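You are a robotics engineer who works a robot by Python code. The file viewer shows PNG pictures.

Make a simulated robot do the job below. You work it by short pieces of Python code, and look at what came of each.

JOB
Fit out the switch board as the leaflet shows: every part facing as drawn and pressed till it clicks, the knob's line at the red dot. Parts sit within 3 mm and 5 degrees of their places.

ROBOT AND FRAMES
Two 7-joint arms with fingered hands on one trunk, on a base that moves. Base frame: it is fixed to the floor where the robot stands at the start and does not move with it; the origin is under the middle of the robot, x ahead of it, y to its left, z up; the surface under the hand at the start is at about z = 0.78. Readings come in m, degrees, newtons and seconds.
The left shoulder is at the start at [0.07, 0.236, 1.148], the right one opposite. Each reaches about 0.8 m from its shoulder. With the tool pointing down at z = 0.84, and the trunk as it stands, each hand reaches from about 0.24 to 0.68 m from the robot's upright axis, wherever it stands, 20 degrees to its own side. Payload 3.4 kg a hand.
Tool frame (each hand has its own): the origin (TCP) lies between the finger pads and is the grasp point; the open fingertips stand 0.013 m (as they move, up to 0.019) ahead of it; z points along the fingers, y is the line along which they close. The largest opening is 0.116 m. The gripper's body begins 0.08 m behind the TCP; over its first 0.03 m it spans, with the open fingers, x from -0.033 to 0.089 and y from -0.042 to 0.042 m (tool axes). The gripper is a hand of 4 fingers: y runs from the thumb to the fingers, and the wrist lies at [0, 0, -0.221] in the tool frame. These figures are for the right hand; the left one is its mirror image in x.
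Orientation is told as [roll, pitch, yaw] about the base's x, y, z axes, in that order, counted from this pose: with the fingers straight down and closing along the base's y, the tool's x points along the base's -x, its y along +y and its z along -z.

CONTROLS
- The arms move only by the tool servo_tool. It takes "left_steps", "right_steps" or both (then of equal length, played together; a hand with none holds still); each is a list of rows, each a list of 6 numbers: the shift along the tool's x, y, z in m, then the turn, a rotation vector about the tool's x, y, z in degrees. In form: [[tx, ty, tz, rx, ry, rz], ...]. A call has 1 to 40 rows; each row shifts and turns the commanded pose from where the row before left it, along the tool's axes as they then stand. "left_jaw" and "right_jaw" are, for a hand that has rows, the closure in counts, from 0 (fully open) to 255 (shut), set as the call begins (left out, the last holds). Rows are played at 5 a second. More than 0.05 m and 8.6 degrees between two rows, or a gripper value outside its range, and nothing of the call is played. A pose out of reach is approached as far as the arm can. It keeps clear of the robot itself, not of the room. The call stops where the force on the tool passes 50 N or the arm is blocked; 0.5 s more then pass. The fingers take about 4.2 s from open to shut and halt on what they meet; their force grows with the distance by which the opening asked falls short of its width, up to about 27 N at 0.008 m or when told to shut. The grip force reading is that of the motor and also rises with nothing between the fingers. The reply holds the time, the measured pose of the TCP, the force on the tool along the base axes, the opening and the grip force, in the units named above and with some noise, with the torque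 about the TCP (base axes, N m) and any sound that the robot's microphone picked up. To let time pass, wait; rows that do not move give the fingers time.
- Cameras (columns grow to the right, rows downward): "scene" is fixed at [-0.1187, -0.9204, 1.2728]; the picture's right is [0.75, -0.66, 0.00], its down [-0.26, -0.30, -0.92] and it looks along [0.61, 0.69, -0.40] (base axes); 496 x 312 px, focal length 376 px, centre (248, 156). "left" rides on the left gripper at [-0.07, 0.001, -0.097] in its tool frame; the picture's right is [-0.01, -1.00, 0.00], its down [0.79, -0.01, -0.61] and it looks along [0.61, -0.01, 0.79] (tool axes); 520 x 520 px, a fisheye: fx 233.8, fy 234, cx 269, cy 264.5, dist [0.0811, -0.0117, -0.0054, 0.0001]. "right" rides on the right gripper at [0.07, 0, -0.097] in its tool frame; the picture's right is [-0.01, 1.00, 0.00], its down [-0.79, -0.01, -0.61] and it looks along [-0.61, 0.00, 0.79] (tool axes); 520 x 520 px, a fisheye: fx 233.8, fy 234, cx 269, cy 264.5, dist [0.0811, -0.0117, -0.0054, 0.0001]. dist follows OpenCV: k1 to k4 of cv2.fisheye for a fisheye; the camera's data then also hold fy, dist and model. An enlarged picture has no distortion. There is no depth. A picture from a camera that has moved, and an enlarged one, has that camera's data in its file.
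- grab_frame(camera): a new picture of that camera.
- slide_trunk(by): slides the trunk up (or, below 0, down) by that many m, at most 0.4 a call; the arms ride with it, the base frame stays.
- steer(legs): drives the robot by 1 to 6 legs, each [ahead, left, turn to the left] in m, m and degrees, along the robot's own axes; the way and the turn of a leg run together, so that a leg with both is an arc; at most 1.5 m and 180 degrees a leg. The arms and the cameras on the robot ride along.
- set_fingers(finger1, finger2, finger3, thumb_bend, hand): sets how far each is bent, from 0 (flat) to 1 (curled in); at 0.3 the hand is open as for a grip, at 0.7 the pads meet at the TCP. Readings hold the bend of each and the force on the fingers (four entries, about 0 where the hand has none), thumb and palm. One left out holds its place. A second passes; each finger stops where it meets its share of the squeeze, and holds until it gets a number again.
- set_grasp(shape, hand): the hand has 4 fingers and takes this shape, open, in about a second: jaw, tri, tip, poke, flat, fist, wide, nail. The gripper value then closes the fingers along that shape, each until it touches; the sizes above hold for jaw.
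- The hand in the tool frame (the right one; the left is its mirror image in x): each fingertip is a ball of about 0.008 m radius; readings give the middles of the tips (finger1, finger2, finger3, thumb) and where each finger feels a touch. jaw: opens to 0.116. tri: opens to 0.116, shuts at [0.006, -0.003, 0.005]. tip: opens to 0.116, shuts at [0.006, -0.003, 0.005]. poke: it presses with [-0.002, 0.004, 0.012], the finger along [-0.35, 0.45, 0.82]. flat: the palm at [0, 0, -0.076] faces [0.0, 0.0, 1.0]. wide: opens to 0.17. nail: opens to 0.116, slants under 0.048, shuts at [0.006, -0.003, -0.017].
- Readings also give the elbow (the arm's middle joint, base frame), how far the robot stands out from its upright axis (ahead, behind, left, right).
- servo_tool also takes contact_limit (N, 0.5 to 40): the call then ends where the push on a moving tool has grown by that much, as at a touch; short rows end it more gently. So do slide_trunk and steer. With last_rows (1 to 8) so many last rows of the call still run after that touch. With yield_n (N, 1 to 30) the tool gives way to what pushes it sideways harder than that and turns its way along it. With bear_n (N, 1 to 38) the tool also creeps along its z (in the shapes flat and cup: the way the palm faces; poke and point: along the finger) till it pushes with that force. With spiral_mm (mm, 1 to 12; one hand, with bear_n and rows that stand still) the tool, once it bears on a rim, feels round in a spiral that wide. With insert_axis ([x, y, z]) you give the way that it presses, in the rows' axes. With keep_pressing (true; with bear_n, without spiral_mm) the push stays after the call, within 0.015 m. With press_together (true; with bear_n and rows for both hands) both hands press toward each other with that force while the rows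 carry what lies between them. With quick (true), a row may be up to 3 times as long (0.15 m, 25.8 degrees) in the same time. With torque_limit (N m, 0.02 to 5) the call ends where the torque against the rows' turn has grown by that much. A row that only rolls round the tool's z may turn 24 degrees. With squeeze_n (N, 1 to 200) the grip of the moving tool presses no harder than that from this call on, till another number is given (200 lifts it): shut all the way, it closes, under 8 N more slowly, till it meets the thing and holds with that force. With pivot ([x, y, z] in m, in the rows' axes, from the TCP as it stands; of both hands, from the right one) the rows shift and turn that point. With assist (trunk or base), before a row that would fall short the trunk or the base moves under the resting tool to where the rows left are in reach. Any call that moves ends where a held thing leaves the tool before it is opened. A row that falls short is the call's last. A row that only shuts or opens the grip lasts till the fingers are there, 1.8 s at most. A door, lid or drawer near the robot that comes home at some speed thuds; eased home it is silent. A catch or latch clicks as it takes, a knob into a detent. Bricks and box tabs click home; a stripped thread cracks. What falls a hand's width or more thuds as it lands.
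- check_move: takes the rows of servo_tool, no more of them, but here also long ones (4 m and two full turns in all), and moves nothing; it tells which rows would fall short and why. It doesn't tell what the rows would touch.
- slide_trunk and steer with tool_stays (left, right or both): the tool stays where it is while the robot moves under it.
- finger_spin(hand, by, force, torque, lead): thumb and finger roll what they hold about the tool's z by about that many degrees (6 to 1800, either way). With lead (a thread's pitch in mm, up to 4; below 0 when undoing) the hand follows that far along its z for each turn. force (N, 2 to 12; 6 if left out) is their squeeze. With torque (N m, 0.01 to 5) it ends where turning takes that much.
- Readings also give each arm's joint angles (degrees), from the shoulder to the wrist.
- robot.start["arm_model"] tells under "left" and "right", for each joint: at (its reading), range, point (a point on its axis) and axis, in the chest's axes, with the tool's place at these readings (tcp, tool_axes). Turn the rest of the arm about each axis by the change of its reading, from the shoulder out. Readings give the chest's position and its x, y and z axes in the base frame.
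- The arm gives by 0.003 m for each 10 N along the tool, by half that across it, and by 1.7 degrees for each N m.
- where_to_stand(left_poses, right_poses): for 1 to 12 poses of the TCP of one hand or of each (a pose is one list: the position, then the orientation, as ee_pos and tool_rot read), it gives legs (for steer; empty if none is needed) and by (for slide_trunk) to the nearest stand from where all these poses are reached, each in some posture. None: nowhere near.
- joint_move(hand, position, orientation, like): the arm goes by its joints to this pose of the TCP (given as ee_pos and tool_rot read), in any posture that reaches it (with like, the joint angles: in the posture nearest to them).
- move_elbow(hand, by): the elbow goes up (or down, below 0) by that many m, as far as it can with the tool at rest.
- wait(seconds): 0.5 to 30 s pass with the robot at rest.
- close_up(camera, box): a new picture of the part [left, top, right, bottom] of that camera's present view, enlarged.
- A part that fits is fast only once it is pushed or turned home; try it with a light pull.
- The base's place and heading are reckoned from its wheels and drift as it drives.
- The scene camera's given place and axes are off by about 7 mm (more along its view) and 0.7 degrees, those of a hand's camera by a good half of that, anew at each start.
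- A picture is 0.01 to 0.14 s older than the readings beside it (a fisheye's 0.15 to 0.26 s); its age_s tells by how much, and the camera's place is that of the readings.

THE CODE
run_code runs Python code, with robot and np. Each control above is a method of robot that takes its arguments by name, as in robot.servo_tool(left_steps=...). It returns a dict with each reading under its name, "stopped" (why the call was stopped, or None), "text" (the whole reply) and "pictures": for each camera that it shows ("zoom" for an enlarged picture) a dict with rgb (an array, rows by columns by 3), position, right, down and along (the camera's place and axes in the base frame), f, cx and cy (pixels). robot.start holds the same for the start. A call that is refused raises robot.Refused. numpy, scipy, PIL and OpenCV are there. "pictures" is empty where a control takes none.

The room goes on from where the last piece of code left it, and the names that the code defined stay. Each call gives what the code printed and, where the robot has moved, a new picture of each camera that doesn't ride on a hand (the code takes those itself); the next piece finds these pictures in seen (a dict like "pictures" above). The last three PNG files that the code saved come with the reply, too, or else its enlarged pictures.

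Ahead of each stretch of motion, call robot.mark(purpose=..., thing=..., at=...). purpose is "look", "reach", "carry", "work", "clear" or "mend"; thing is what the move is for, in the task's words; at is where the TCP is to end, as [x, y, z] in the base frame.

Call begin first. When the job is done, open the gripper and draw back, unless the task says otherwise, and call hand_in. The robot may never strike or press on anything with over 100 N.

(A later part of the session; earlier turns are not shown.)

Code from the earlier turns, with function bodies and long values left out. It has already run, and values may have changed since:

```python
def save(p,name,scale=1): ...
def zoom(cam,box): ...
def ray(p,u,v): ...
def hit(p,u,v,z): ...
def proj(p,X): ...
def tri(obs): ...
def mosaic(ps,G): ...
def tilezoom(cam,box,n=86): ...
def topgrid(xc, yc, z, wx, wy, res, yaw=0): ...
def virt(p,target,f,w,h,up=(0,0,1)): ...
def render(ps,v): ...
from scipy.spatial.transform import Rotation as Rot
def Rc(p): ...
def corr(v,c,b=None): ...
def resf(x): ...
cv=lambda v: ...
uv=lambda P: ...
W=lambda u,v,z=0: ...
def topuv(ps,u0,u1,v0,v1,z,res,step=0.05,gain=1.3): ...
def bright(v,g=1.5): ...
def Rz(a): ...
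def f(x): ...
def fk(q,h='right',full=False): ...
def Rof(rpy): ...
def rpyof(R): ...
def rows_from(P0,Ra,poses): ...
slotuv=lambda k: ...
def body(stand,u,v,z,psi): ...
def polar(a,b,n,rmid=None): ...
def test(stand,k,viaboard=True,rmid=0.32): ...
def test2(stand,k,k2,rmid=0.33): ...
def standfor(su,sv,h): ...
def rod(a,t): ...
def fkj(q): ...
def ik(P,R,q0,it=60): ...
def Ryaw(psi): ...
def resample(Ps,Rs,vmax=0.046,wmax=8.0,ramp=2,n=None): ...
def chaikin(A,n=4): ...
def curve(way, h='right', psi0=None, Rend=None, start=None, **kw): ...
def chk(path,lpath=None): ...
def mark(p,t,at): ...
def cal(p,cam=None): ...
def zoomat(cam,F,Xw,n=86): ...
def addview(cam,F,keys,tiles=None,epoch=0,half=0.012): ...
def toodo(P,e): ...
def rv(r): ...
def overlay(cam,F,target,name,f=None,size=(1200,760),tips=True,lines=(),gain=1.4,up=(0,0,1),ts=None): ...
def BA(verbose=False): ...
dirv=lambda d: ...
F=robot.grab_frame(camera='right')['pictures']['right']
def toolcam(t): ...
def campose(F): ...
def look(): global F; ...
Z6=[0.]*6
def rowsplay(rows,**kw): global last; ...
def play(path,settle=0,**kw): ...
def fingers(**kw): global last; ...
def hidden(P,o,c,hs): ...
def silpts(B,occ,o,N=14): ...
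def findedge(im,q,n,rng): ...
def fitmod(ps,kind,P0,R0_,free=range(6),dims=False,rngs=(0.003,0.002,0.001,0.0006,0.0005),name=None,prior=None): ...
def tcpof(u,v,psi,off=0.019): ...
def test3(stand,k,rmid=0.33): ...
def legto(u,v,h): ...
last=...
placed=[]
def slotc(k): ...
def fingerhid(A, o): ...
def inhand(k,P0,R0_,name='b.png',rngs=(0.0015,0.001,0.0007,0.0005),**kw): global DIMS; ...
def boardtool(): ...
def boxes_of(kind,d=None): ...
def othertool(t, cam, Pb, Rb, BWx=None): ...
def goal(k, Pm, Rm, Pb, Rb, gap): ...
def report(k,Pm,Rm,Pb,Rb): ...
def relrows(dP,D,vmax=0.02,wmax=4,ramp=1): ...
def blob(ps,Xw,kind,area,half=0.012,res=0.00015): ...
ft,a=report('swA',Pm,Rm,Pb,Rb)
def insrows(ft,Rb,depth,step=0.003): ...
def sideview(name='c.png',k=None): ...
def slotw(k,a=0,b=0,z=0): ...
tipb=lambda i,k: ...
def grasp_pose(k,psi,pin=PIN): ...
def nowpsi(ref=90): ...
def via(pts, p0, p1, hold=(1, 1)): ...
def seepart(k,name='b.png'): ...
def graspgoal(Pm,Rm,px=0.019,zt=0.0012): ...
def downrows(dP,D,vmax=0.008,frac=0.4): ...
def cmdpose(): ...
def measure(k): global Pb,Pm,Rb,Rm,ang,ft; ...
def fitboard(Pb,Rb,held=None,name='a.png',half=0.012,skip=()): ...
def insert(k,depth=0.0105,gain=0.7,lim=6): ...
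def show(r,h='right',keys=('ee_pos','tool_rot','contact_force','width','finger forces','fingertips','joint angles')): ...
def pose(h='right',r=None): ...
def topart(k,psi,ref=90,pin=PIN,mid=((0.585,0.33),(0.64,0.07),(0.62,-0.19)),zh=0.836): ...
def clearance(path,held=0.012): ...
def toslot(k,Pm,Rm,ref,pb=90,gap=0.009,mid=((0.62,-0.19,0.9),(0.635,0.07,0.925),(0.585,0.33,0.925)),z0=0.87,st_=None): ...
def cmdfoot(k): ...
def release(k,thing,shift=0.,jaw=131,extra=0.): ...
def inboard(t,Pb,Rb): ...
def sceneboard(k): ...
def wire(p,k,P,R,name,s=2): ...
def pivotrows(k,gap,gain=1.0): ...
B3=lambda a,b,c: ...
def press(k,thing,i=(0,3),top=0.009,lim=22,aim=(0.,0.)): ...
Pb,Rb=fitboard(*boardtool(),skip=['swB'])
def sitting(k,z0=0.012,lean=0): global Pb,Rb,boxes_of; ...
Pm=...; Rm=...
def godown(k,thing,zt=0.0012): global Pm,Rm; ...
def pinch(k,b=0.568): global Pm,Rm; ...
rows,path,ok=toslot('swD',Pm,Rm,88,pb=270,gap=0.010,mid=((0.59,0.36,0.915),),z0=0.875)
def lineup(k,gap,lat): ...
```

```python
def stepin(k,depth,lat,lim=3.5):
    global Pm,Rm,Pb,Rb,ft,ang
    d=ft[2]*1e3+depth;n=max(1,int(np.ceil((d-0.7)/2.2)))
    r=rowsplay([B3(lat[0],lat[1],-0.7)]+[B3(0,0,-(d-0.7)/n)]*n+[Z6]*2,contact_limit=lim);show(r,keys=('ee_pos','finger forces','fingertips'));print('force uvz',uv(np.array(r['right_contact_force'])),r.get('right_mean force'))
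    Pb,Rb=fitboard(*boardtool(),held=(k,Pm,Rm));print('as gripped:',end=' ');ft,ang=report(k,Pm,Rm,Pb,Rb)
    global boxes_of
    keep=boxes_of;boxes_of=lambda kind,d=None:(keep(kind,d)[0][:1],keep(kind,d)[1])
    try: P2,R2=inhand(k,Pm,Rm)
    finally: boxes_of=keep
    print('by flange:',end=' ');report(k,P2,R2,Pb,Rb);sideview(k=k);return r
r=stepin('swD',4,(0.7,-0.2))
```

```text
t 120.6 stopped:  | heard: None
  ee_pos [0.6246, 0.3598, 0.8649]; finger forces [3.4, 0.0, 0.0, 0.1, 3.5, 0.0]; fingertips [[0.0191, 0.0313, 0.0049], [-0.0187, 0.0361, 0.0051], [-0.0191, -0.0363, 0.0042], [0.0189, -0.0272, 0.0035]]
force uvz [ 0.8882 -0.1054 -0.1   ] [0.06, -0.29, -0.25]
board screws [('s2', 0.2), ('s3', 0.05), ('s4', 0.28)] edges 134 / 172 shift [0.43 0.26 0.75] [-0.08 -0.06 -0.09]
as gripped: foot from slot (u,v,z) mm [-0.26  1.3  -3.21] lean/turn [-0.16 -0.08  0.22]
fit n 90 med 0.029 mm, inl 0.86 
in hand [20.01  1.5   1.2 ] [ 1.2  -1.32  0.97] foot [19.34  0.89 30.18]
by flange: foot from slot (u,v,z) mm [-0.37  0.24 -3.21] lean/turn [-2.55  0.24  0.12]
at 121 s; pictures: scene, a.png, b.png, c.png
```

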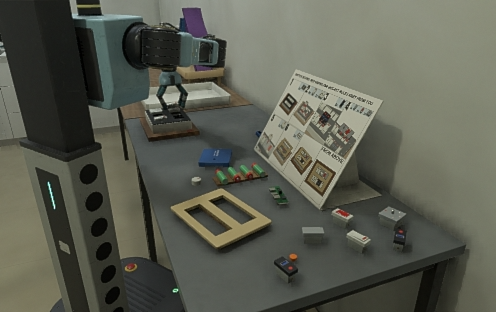

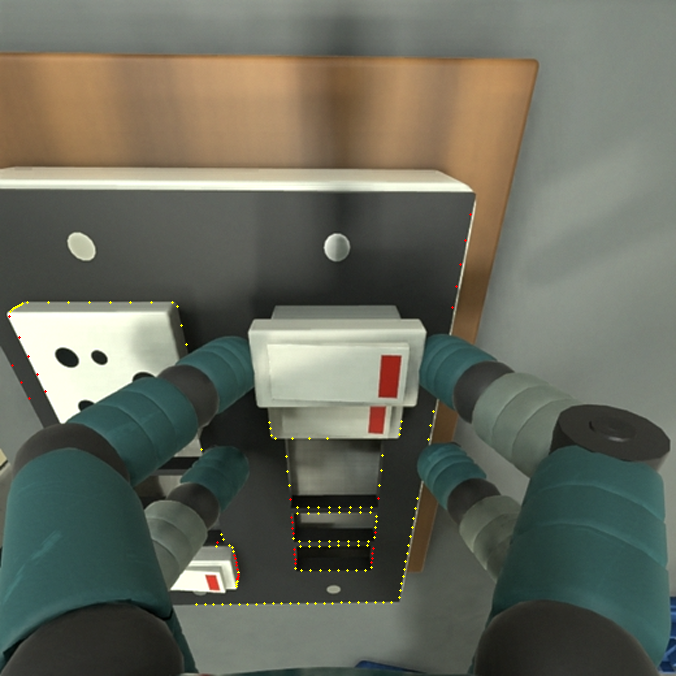

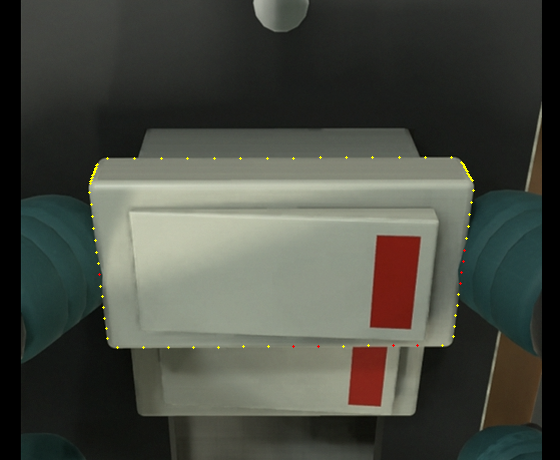

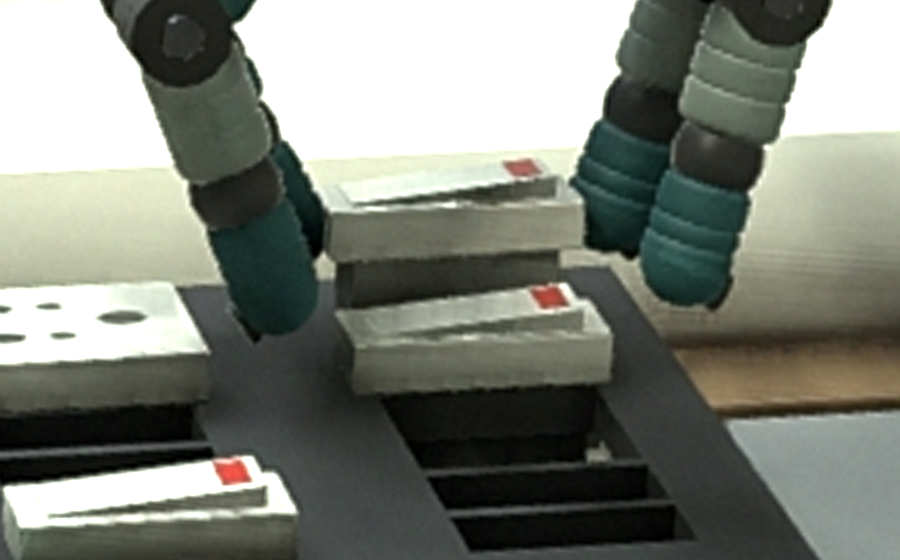

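```python
r=stepin('swD',12.5,(0.15,-0.9))
```

```text
t 122.2 stopped: stopped in row 5 (right hand): the force on the tool changed by as much as  | heard: None
  ee_pos [0.6257, 0.3611, 0.8614]; finger forces [3.6, 0.0, 0.0, 0.1, 3.3, 0.1]; fingertips [[0.0191, 0.0313, 0.0049], [-0.0187, 0.0361, 0.0051], [-0.0191, -0.0363, 0.0042], [0.0189, -0.0272, 0.0035]]
force uvz [ 0.4855 -0.4629 -0.2   ] None
board screws [('s2', 0.17), ('s3', 0.01)] edges 133 / 167 shift [ 0.74  1.07 -0.51] [-0.01  0.02  0.14]
as gripped: foot from slot (u,v,z) mm [-0.47  1.16 -7.86] lean/turn [-0.26 -0.2   0.34]
fit n 90 med 0.029 mm, inl 0.88 
in hand [19.89  1.49  0.58] [ 1.09 -1.18  0.92] foot [19.3   0.93 29.57]
by flange: foot from slot (u,v,z) mm [-0.55  0.07 -7.25] lean/turn [-2.52  0.02  0.29]
at 122 s; pictures: scene, a.png, b.png, c.png
```

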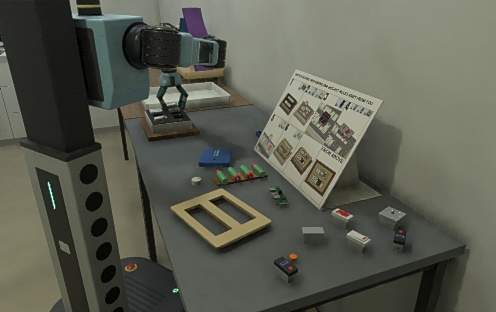

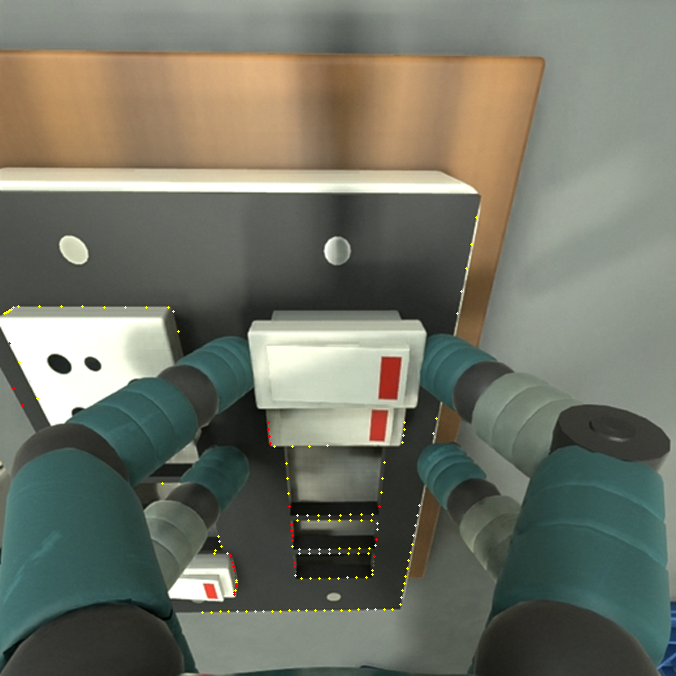

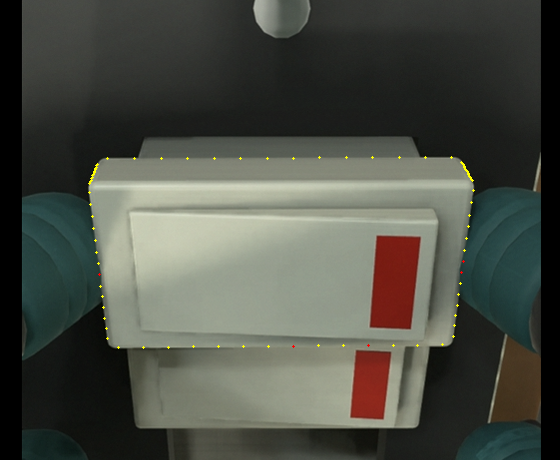

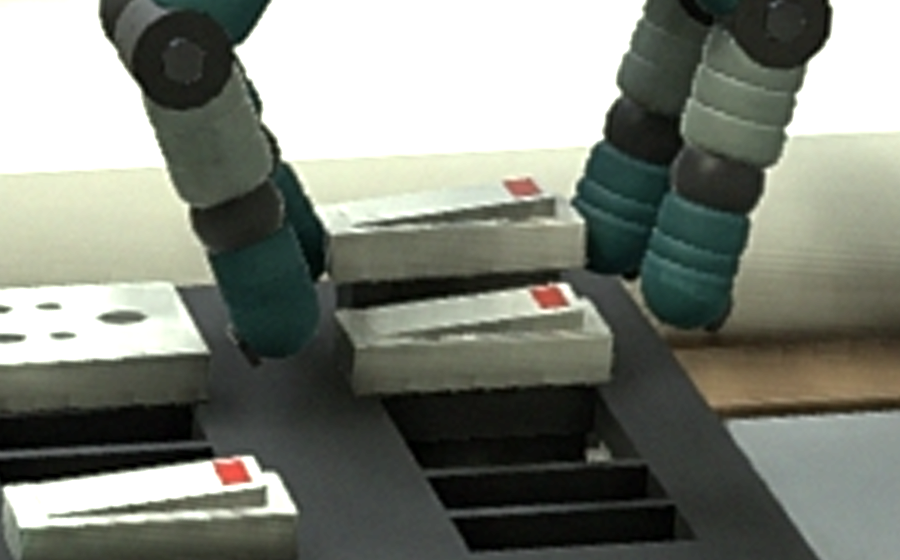

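```python
def check(k):
    global Pb,Rb,ft,ang,boxes_of
    Pb,Rb=fitboard(*boardtool(),held=(k,Pm,Rm));print('as gripped:',end=' ');ft,ang=report(k,Pm,Rm,Pb,Rb)
    keep=boxes_of;boxes_of=lambda kind,d=None:(keep(kind,d)[0][:1],keep(kind,d)[1])
    try: P2,R2=inhand(k,Pm,Rm,rngs=(0.002,0.0015,0.001,0.0007,0.0005))
    finally: boxes_of=keep
    print('by flange:',end=' ');f2,_=report(k,P2,R2,Pb,Rb);sideview(k=k);return P2,f2
r=rowsplay([B3(0.35,-0.6,0),B3(0.35,-0.6,-0.3),B3(0,-0.2,-0.7),B3(0,0,-1),B3(0,0,-1.5),B3(0,0,-1.5),Z6,Z6],contact_limit=3.5);show(r,keys=('ee_pos','contact_force','finger forces'));P2,f2=check('swD')
```

```text
t 124.0 stopped: stopped in row 7 (right hand): the force on the tool changed by as much as  | heard: None
  ee_pos [0.6263, 0.3589, 0.8599]; contact_force [-1.3, 1.2, 0.4]; finger forces [3.0, 0.0, 0.0, 0.1, 4.1, 0.0]
board screws [('s2', 0.18), ('s3', 0.02)] edges 135 / 170 shift [1.14 0.97 0.32] [-0.01 -0.    0.04]
as gripped: foot from slot (u,v,z) mm [ 0.82 -1.3  -8.16] lean/turn [-0.21 -0.1   0.34]
fit n 90 med 0.024 mm, inl 0.96 
in hand [19.7  1.   0.2] [1.2  3.37 1.18] foot [21.41  0.41 29.14]
by flange: foot from slot (u,v,z) mm [ 0.18 -0.28 -7.16] lean/turn [2.09 0.27 0.08]
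at 124 s; pictures: scene, a.png, b.png, c.png
```

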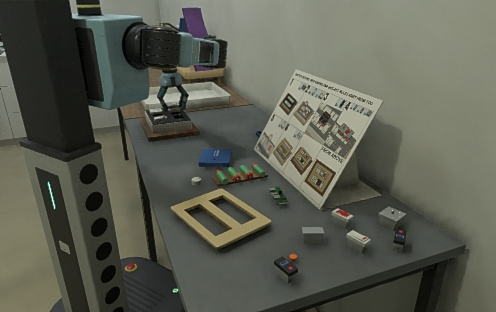

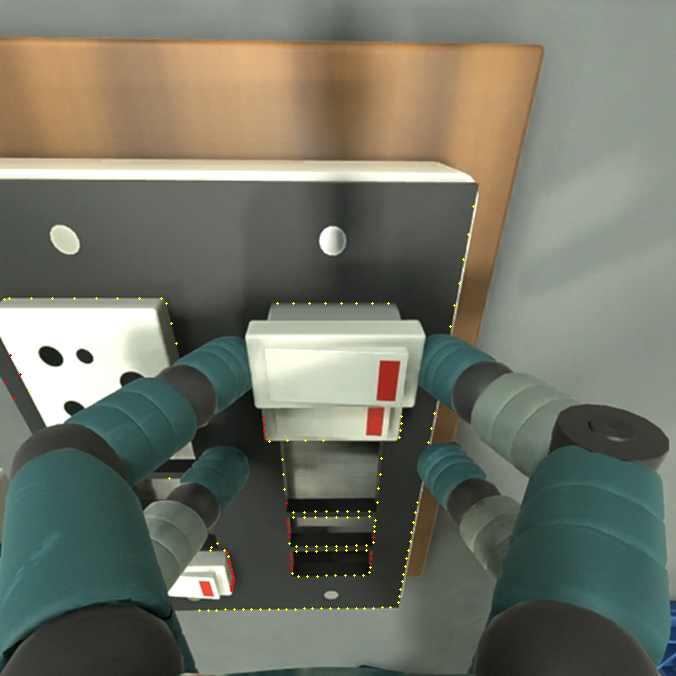

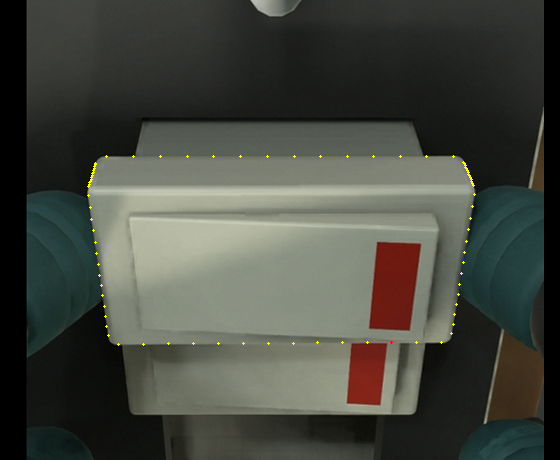

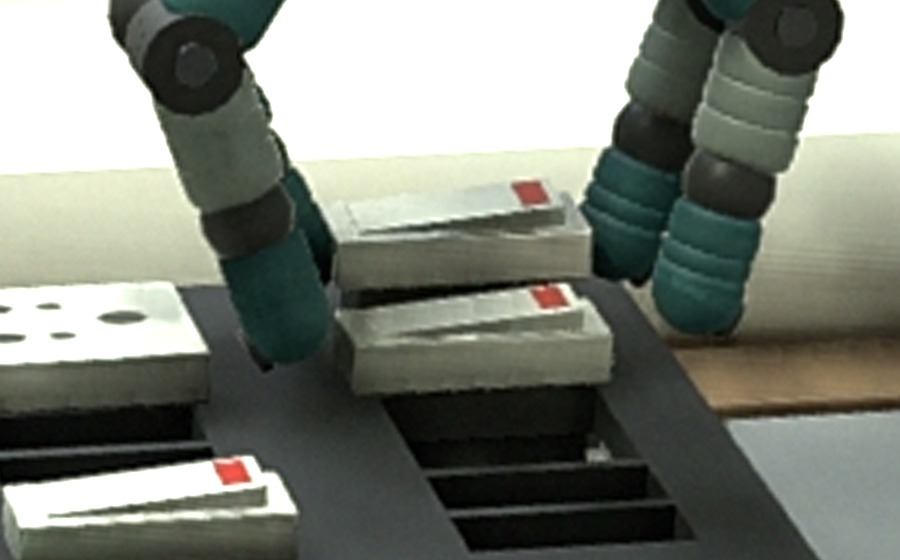

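```python
r=rowsplay([B3(-0.4,0.45,0.5),B3(-0.4,0.45,0),Z6,Z6,Z6],squeeze_n=30);show(r,keys=('ee_pos','contact_force','finger forces','fingertips'));P2,f2=check('swD')
```

```text
t 125.8 stopped:  | heard: None
  ee_pos [0.6261, 0.3588, 0.8609]; contact_force [0.8, -0.4, -0.2]; finger forces [3.3, 0.0, 0.1, 0.1, 1.9, 0.0]; fingertips [[0.0187, 0.0294, 0.0045], [-0.0187, 0.0361, 0.0051], [-0.0191, -0.0363, 0.0042], [0.0179, -0.0286, 0.004]]
board screws [('s2', 0.19), ('s3', 0.0)] edges 129 / 163 shift [0.49 0.35 0.08] [0.01 0.02 0.2 ]
as gripped: foot from slot (u,v,z) mm [ 0.69 -0.62 -7.5 ] lean/turn [-0.29 -0.18  0.3 ]
fit n 90 med 0.024 mm, inl 0.99 
in hand [19.54  0.5   0.61] [0.37 2.34 1.76] foot [20.73  0.33 29.58]
by flange: foot from slot (u,v,z) mm [-0.02 -0.3  -6.94] lean/turn [ 0.99 -0.66 -0.55]
at 126 s; pictures: scene, a.png, b.png, c.png
```

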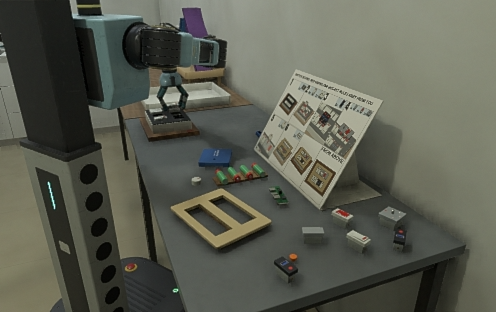

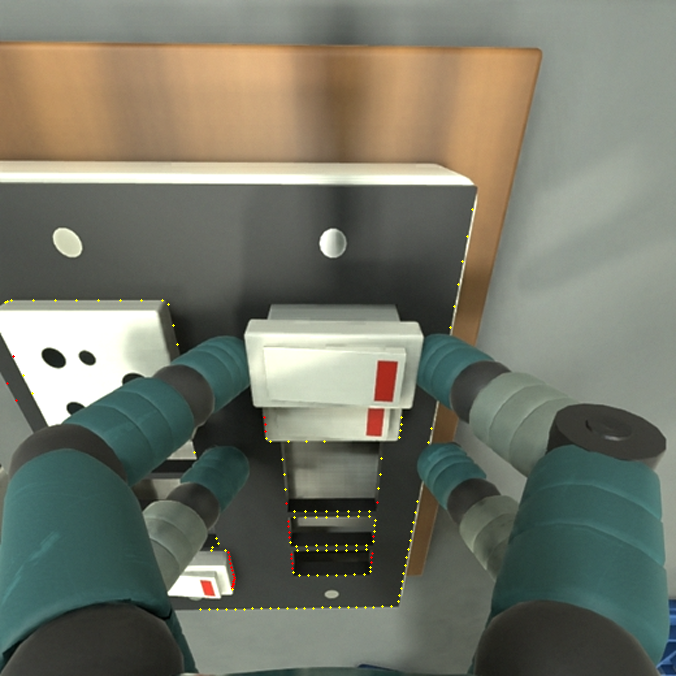

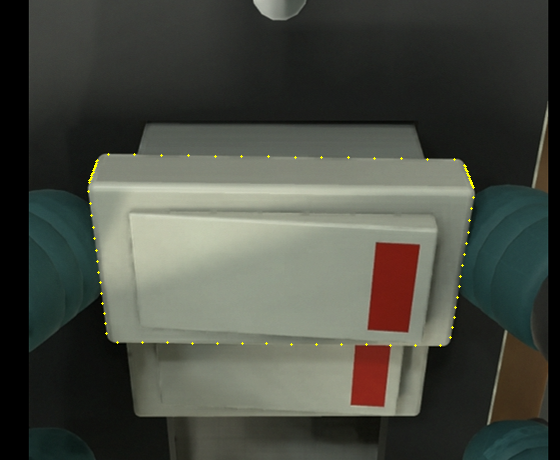

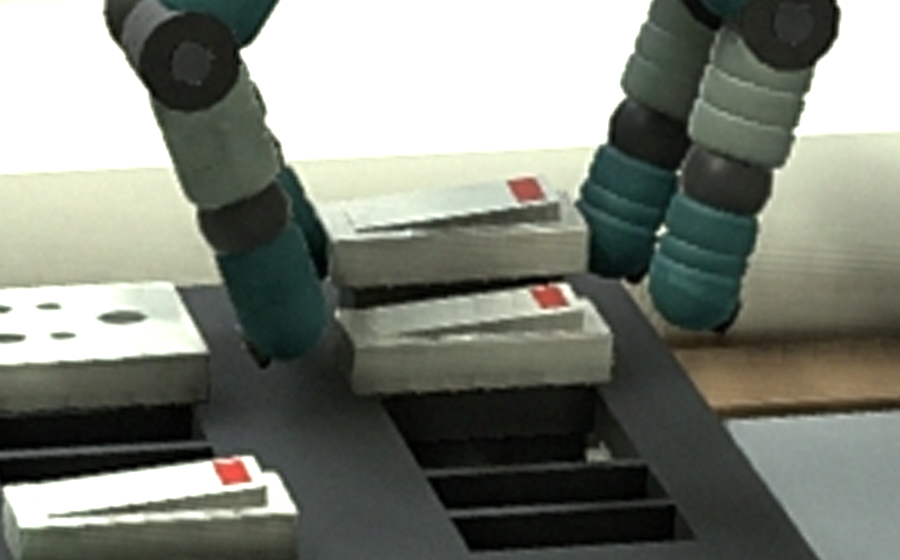

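```python
r=fingers(finger1=0.583,thumb_bend=0.589);show(r,keys=('ee_pos','contact_force','finger forces','fingertips'));P2,f2=check('swD')
```

```text
t 126.6 stopped:  | heard: None
  ee_pos [0.6246, 0.3584, 0.8617]; contact_force [-0.6, -0.9, 1.6]; finger forces [8.8, 0.0, 0.1, 0.1, 9.6, 0.0]; fingertips [[0.0192, 0.0303, 0.0069], [-0.0187, 0.0361, 0.0051], [-0.0191, -0.0363, 0.0042], [0.0188, -0.0263, 0.0054]]
board screws [('s2', 0.18), ('s3', 0.01)] edges 135 / 166 shift [1.06 0.72 0.32] [-0.    0.03  0.13]
as gripped: foot from slot (u,v,z) mm [-0.46 -0.63 -6.79] lean/turn [-0.22 -0.2   0.39]
fit n 89 med 0.023 mm, inl 0.91 
in hand [19.52  1.72  1.25] [0.71 2.43 1.65] foot [20.75  1.38 30.22]
by flange: foot from slot (u,v,z) mm [-0.11 -0.27 -6.85] lean/turn [ 1.14 -0.33 -0.35]
at 127 s; pictures: scene, a.png, b.png, c.png
```

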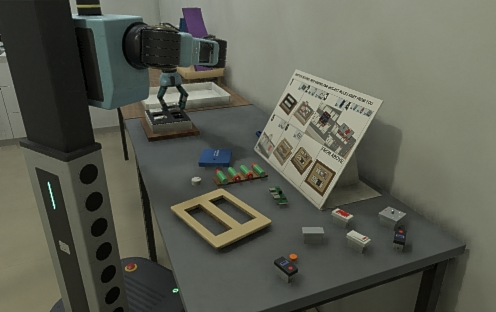

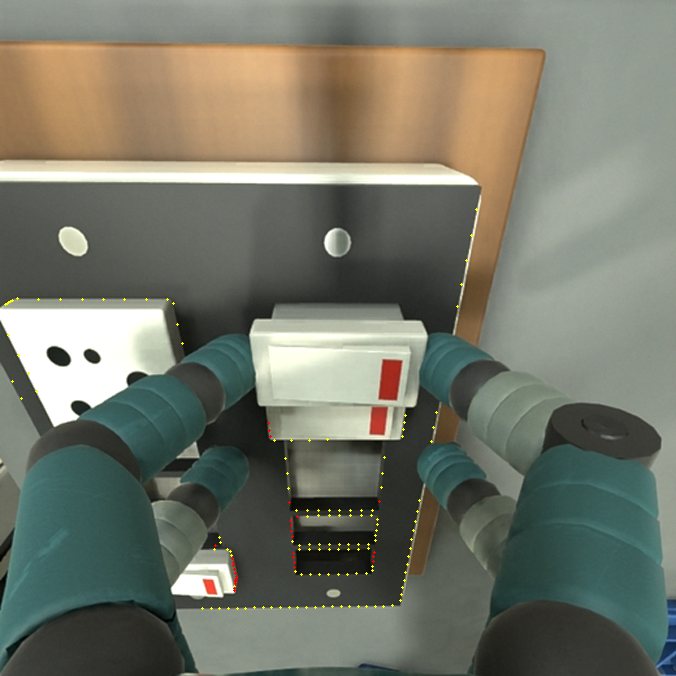

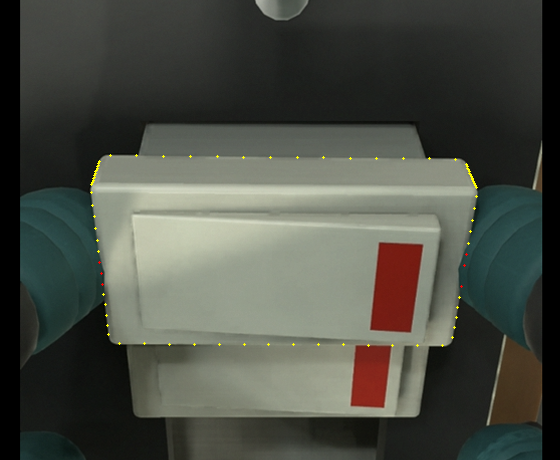

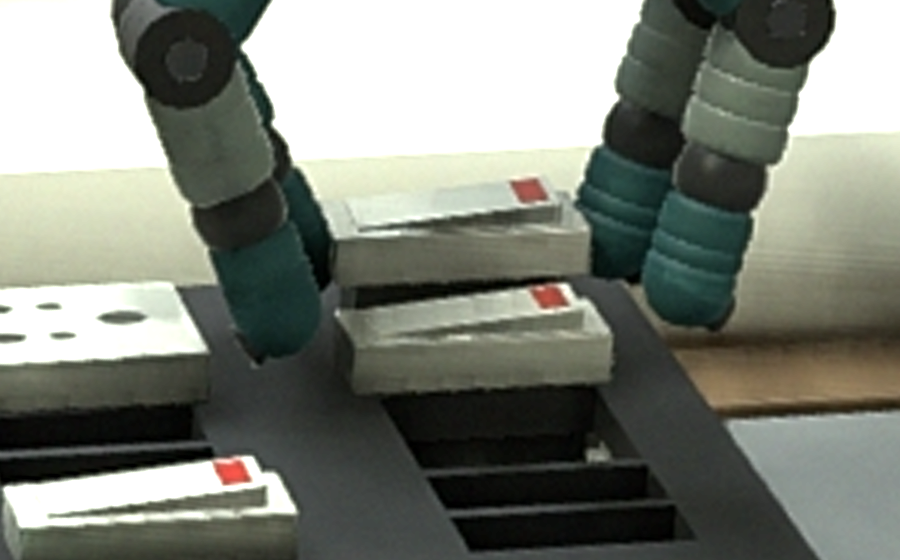

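```python
r=rowsplay([B3(0,0.7,0.2),B3(0,0.2,-0.7),B3(0,0,-1.5),B3(0,0,-1.5),B3(0,0,-1.5),B3(0,0,-1),Z6,Z6],contact_limit=10);show(r,keys=('ee_pos','contact_force','finger forces','fingertips'));P2,f2=check('swD')
```

```text
t 128.4 stopped:  | heard: None
  ee_pos [0.6258, 0.3583, 0.8568]; contact_force [-0.5, -0.1, 3.7]; finger forces [9.4, 0.0, 0.1, 0.0, 9.7, 0.1]; fingertips [[0.0193, 0.0308, 0.0055], [-0.0187, 0.0361, 0.0051], [-0.0191, -0.0363, 0.0042], [0.0193, -0.0248, 0.005]]
board screws [('s2', 0.11), ('s3', 0.02)] edges 130 / 165 shift [0.28 1.78 0.23] [-0.02 -0.01  0.01]
as gripped: foot from slot (u,v,z) mm [ -0.81  -0.06 -11.15] lean/turn [-0.16 -0.19  0.33]
fit n 89 med 0.023 mm, inl 0.97 
in hand [19.68  2.63  0.69] [2.08 1.16 1.77] foot [20.29  1.58 29.67]
by flange: foot from slot (u,v,z) mm [ -0.25  -0.16 -10.64] lean/turn [-0.08  1.03 -0.56]
at 128 s; pictures: scene, a.png, b.png, c.png
```

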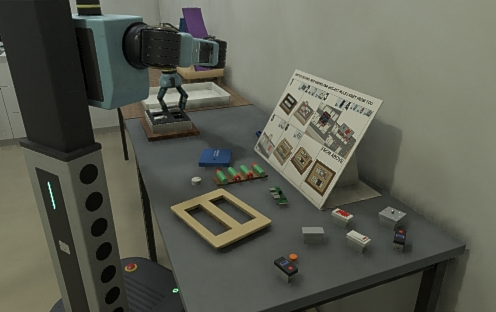

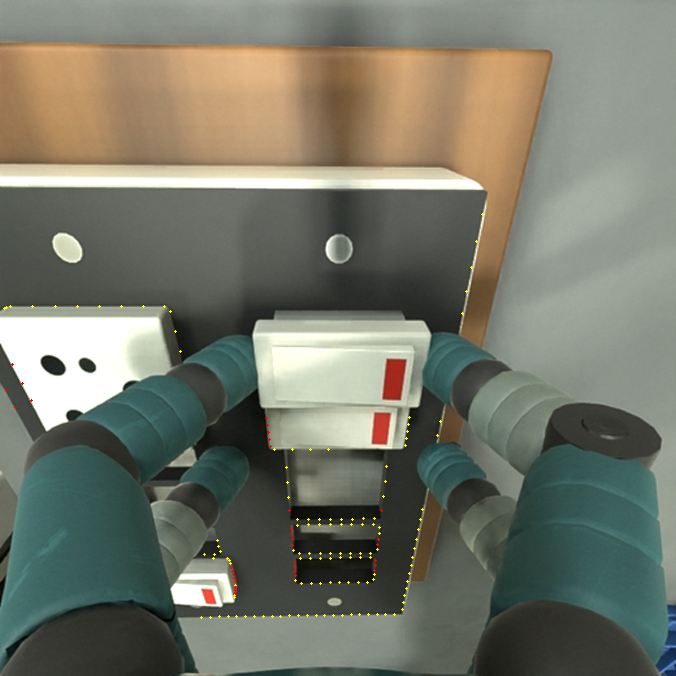

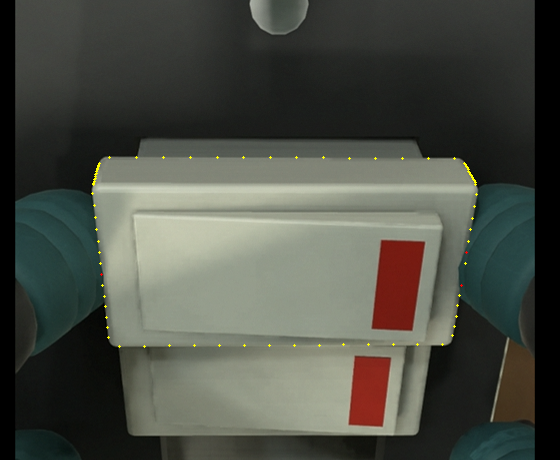

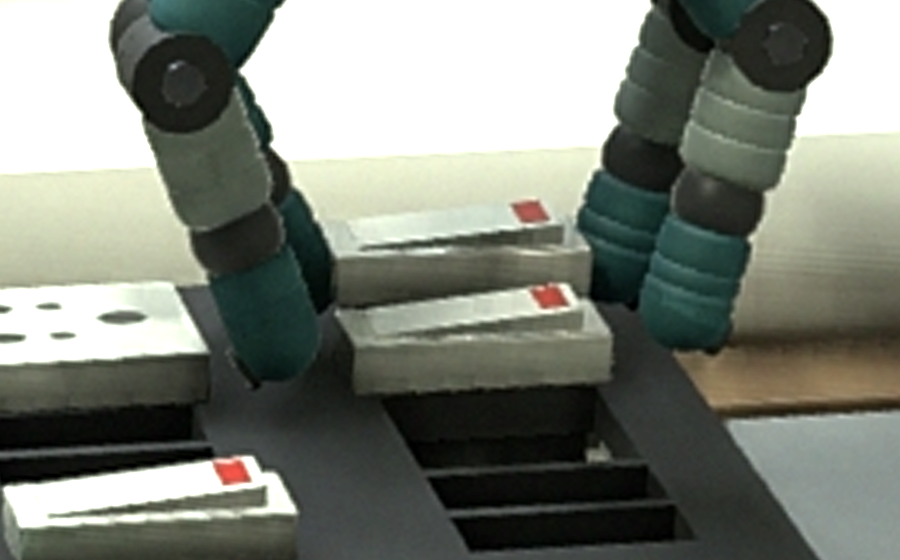

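```python
r=rowsplay([B3(0,0.6,-0.3),B3(0,0,-1.2),B3(0,0,-1.2),Z6,Z6],contact_limit=8);show(r,keys=('ee_pos','contact_force','finger forces','fingertips'));P2,f2=check('swD')
```

```text
t 129.6 stopped:  | heard: None
  ee_pos [0.6253, 0.3604, 0.8548]; contact_force [-0.7, -0.3, 5.8]; finger forces [9.2, 0.1, 0.0, 0.0, 9.8, 0.1]; fingertips [[0.0192, 0.03, 0.0056], [-0.0187, 0.0361, 0.0051], [-0.0191, -0.0363, 0.0042], [0.0193, -0.0248, 0.005]]
board screws [('s2', 0.11), ('s3', 0.01)] edges 130 / 164 shift [ 1.06  0.87 -0.48] [-0.02  0.06  0.14]
as gripped: foot from slot (u,v,z) mm [ -0.74   0.75 -13.73] lean/turn [-0.14 -0.15  0.35]
fit n 90 med 0.034 mm, inl 0.96 
in hand [19.77  2.59  0.41] [ 1.8  -0.89  1.79] foot [19.33  1.67 29.39]
by flange: foot from slot (u,v,z) mm [ -0.08  -0.29 -12.92] lean/turn [-2.11  0.77 -0.57]
at 130 s; pictures: scene, a.png, b.png, c.png
```

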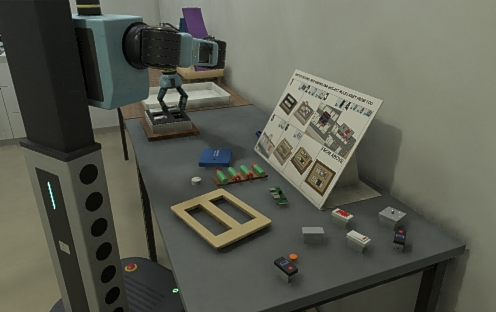

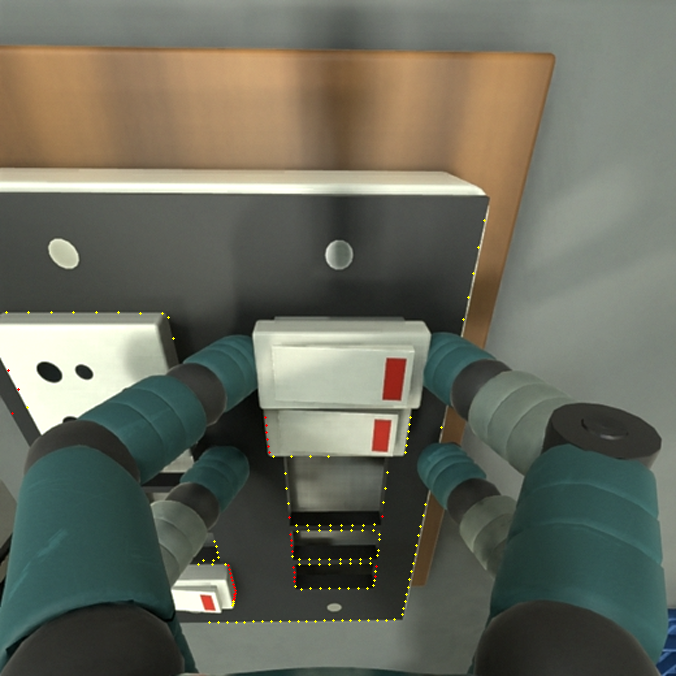

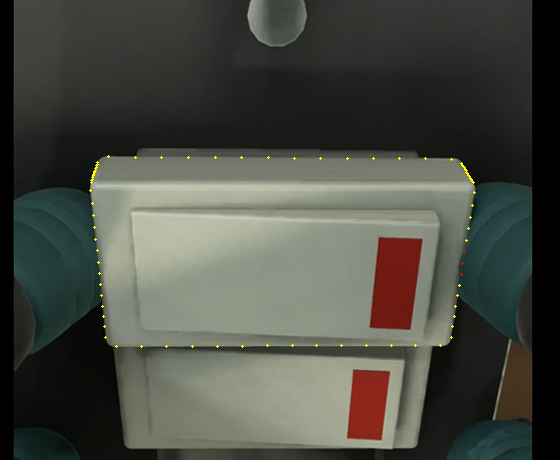

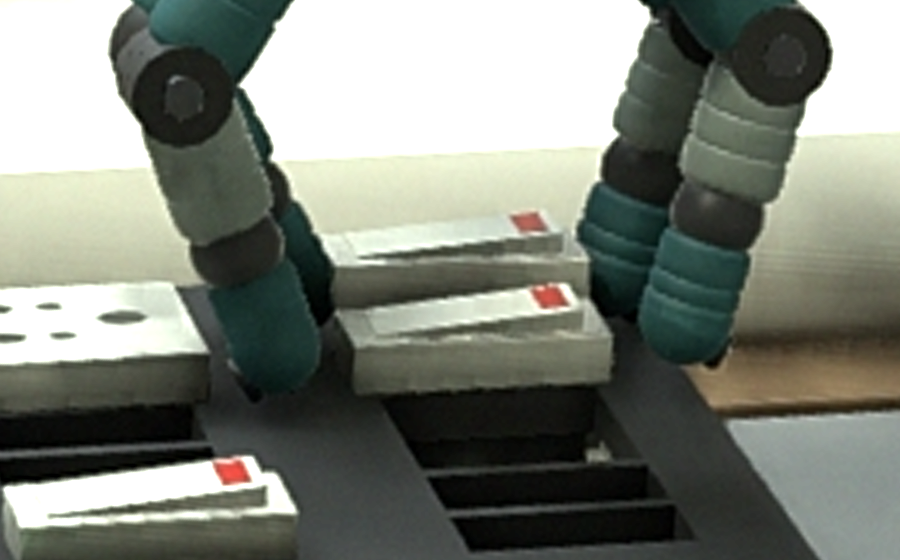

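```python
def release2(k,thing,P2,shift=0.,up=None):
    P,R=pose();up=up or 0.0215-P2[2];mark('clear',thing,P+[0,0,up]);tp=last['right_fingertips'];c=(tp[0][1]+tp[3][1])/2
    r=fingers(finger1=0.52-6.9*c,thumb_bend=0.52+6.9*c);show(r,keys=('contact_force','finger forces','fingertips'))
    w=np.degrees(Rot.from_matrix(R.T@Ryaw(90*round(nowpsi(180)/90))).as_rotvec())
    r=rowsplay([[0,0,-up*.3,0,0,0],[0,0,-up*.45,*(w/2)],[0,shift*0.35,-up*.25,*(w/2)]]+[[0,shift*0.65,0,0,0,0]]*(shift!=0));show(r,keys=('ee_pos','contact_force'))
release2('swD','switch',P2,shift=0.007)
mark('work','switch',pose()[0]-[0,0,0.013])
r=fingers(thumb_bend=0.69);show(r)
sitting('swD',0.0145,1);print(tipb(3,'swD'));sideview(k='swD')
```

```text
t 130.7 stopped:  | heard: None
  contact_force [1.1, -0.8, 2.6]; finger forces [0.0, 0.0, 0.0, 0.1, 2.8, 0.0]; fingertips [[0.0192, 0.0369, 0.0065], [-0.0187, 0.0361, 0.0051], [-0.0185, -0.0365, 0.0047], [0.0189, -0.0374, 0.0049]]
t 131.9 stopped:  | heard: None
  ee_pos [0.6321, 0.3591, 0.8731]; contact_force [0.4, 0.6, 0.3]
t 132.8 stopped:  | heard: None
  ee_pos [0.6322, 0.3591, 0.8731]; tool_rot [0.2, -0.2, -109.8]; contact_force [-1.1, -0.2, 0.5]; width 0.0316; finger forces [0.0, 0.0, 0.0, 0.1, 0.0, 0.0]; fingertips [[0.019, 0.0371, 0.0049], [-0.0187, 0.0361, 0.0051], [-0.0185, -0.0365, 0.0047], [0.0193, -0.0091, 0.0049]]; joint angles [80.3, -2.4, -88.4, 73.7, -100.1, 89.4, -68.4]
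board screws [('s2', 0.2), ('s3', 0.08), ('s4', 0.05)] edges 136 / 176 shift [0.99 0.65 0.24] [-0.07 -0.09  0.02]
fit n 140 med 0.059 mm, inl 0.81 
swD top less seat mm [0.46 0.69 7.3 ] lean [-1.13  0.25 -0.41]
[-4.1  0.9 30.6]
at 133 s; pictures: scene, a.png, b.png, c.png
```

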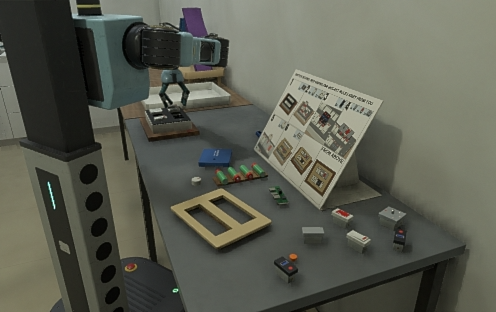

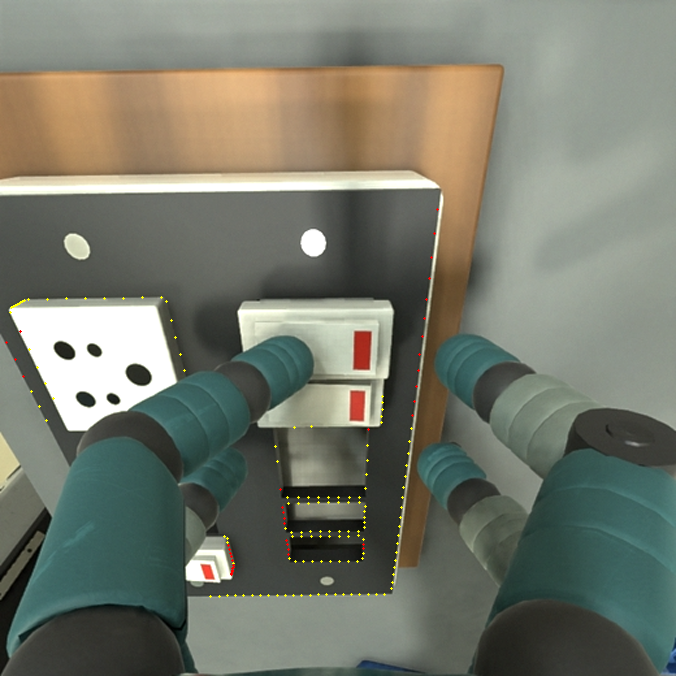

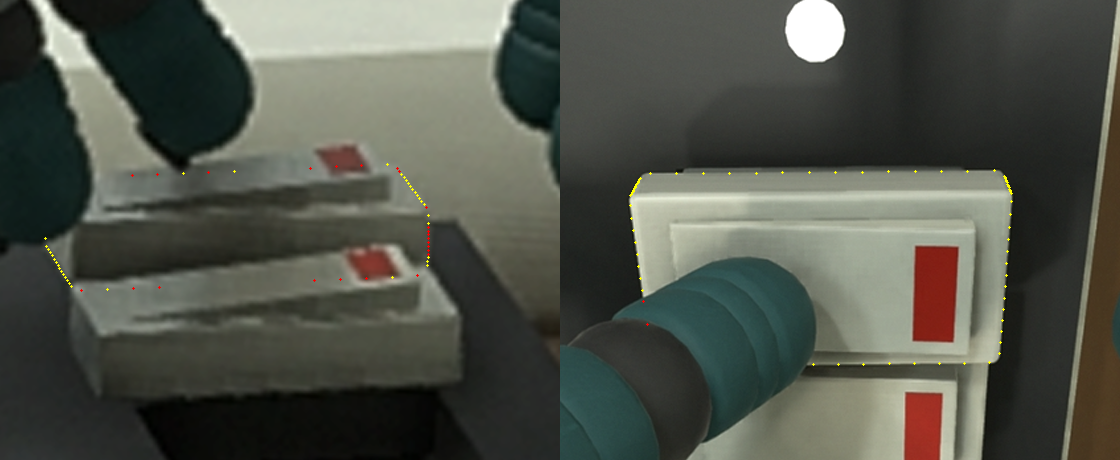

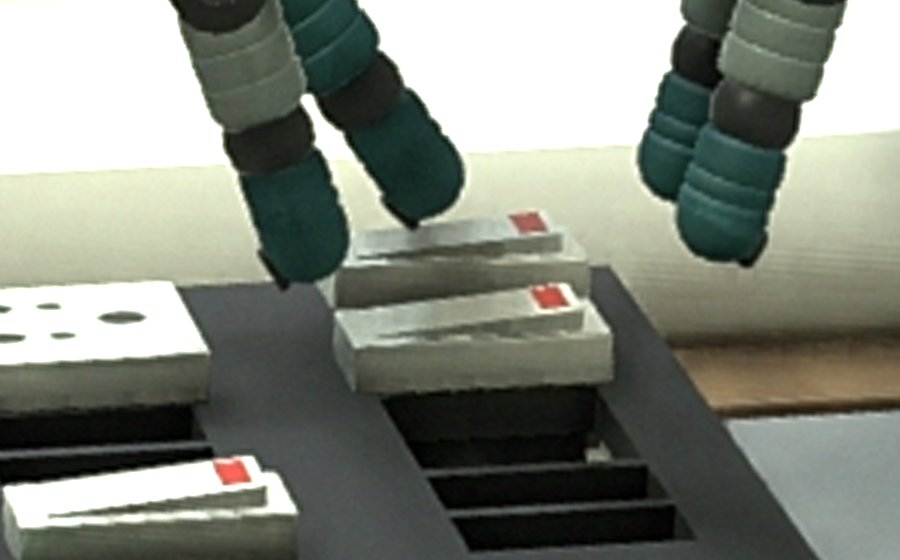

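```python
r=press('swD','switch',i=(3,),top=0.0105,lim=20,aim=(-0.0025,-0.0005))
```

```text
t 135.2 stopped: stopped in row 9 (right hand): the force on the tool changed by as much as  | heard: snap
  ee_pos [0.6335, 0.3576, 0.8657]; contact_force [1.3, -2.0, 4.5]; finger forces [0.1, 0.0, 0.0, 0.0, 4.5, 0.0]
at 135 s; pictures: scene, c.png
```

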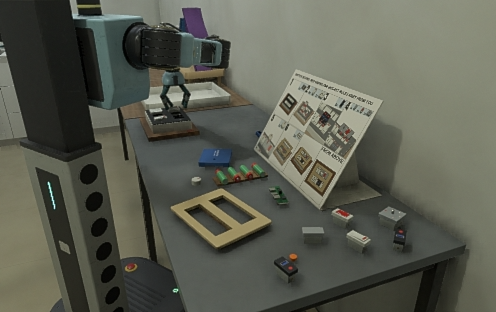

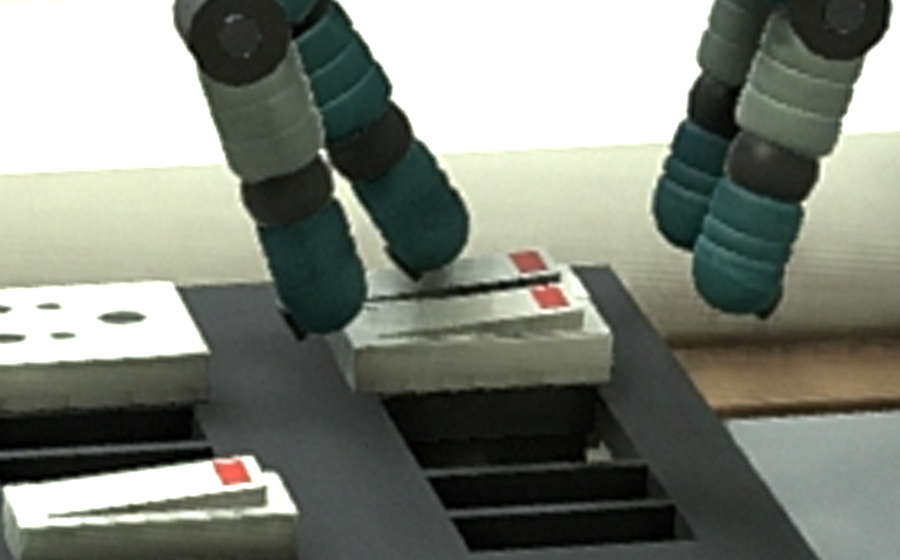

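```python
placed.append('swD');OFF=W(0.0038,0.0022,-0.0005)
rows,path,ok=topart('swC',198,ref=270,mid=((0.575,0.33),(0.63,0.07),(0.615,-0.19)))
if ok:
    mark('reach','switch',grasp_pose('swC',198)[0]);r=rowsplay(rows+[Z6]*3,right_jaw=131);show(r)
    Pm,Rm=seepart('swC');save(F,'a.png',1.5)
```

```text
26 (0.046, 0.131) every row is in reach
t 141.7 stopped:  | heard: None
  ee_pos [0.4655, -0.5973, 0.8339]; tool_rot [0.0, 0.1, 178.2]; contact_force [-0.1, -0.2, -1.0]; width 0.0568; finger forces [0.0, 0.0, 0.1, 0.0, 0.1, 0.0]; fingertips [[0.0193, 0.0361, 0.0048], [-0.0187, 0.0361, 0.0051], [-0.019, -0.0362, 0.0048], [0.0183, -0.0367, 0.0049]]; joint angles [95.4, 117.8, -113.3, 44.6, -78.4, 75.2, -146.6]
fit n 118 med 0.030 mm, inl 0.98 
in hand [16.22 -1.62 28.31] [-0.03 -0.12  0.24] foot [16.16 -1.6  57.31]
seen less expected (u,v,z) mm [-1.8  0.5 -0.8] [-0.    0.    0.24]
at 142 s; pictures: scene, b.png, a.png
```

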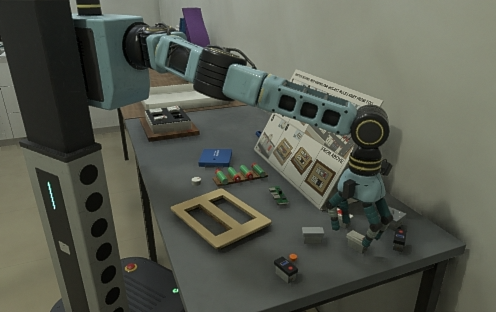

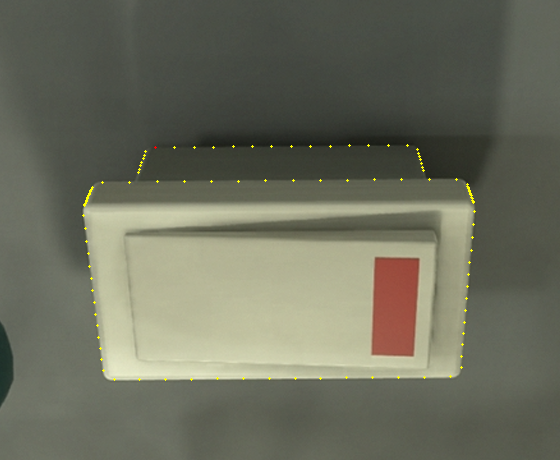

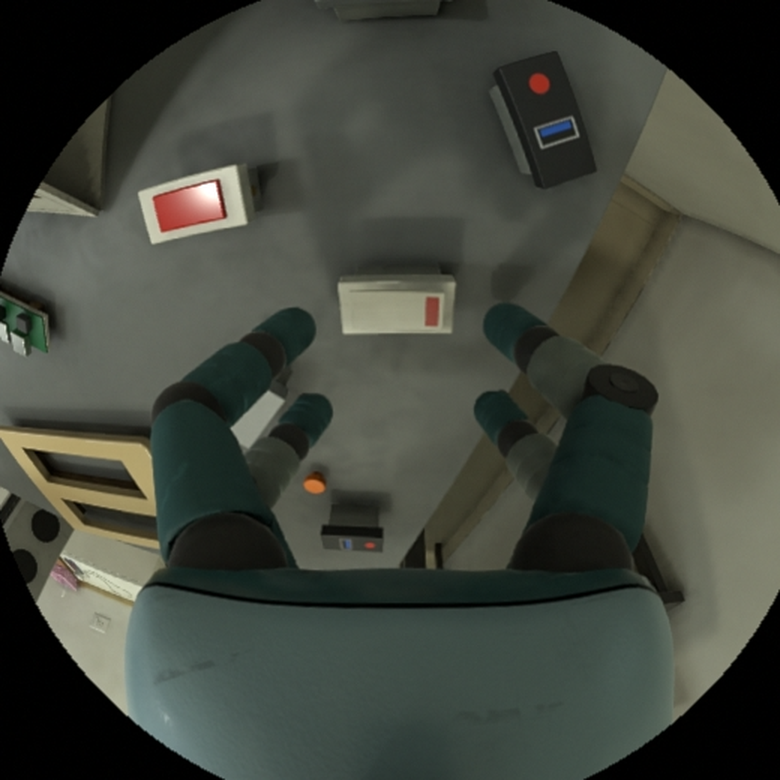

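```python
def pinch(k,b=0.586,bias=0.007):
    global Pm,Rm
    r=fingers(finger1=b+bias-Pm[1]*6.9,thumb_bend=b-bias+Pm[1]*6.9);show(r)
    Pm,Rm=inhand(k,Pm,Rm,rngs=(0.004,0.002,0.001,0.0007,0.0005));f=r['right_finger forces'];return min(f[0],f[4])>2.5
if godown('swC','switch',zt=0.0015): pinch('swC')
```

```text
t 143.2 stopped:  | heard: None
  ee_pos [0.4606, -0.5955, 0.809]; contact_force [-0.3, 0.4, -0.5]; finger forces [0.1, 0.0, 0.0, 0.0, 0.0, 0.0]
fit n 118 med 0.023 mm, inl 0.89 
in hand [21.9   1.23  1.73] [-0.09 -0.03  0.23] foot [21.88  1.28 30.73]
seen less expected (u,v,z) mm [-1.   0.2  0.3] [-0.   -0.    0.26]
t 144.4 stopped:  | heard: None
  ee_pos [0.4606, -0.5953, 0.8093]; tool_rot [0.0, 0.1, 178.2]; contact_force [-0.2, 0.4, 0.1]; width 0.0408; finger forces [9.9, 0.1, 0.0, 0.1, 10.1, 0.0]; fingertips [[0.0192, 0.0298, 0.0064], [-0.0187, 0.0361, 0.0051], [-0.019, -0.0362, 0.0048], [0.0193, -0.0261, 0.0039]]; joint angles [99.6, 117.8, -119.9, 43.4, -77.2, 72.1, -147.6]
fit n 115 med 0.031 mm, inl 0.88 
in hand [22.42  1.46  1.78] [0.38 0.07 1.44] foot [22.46  1.27 30.78]
at 144 s; pictures: scene, b.png
```

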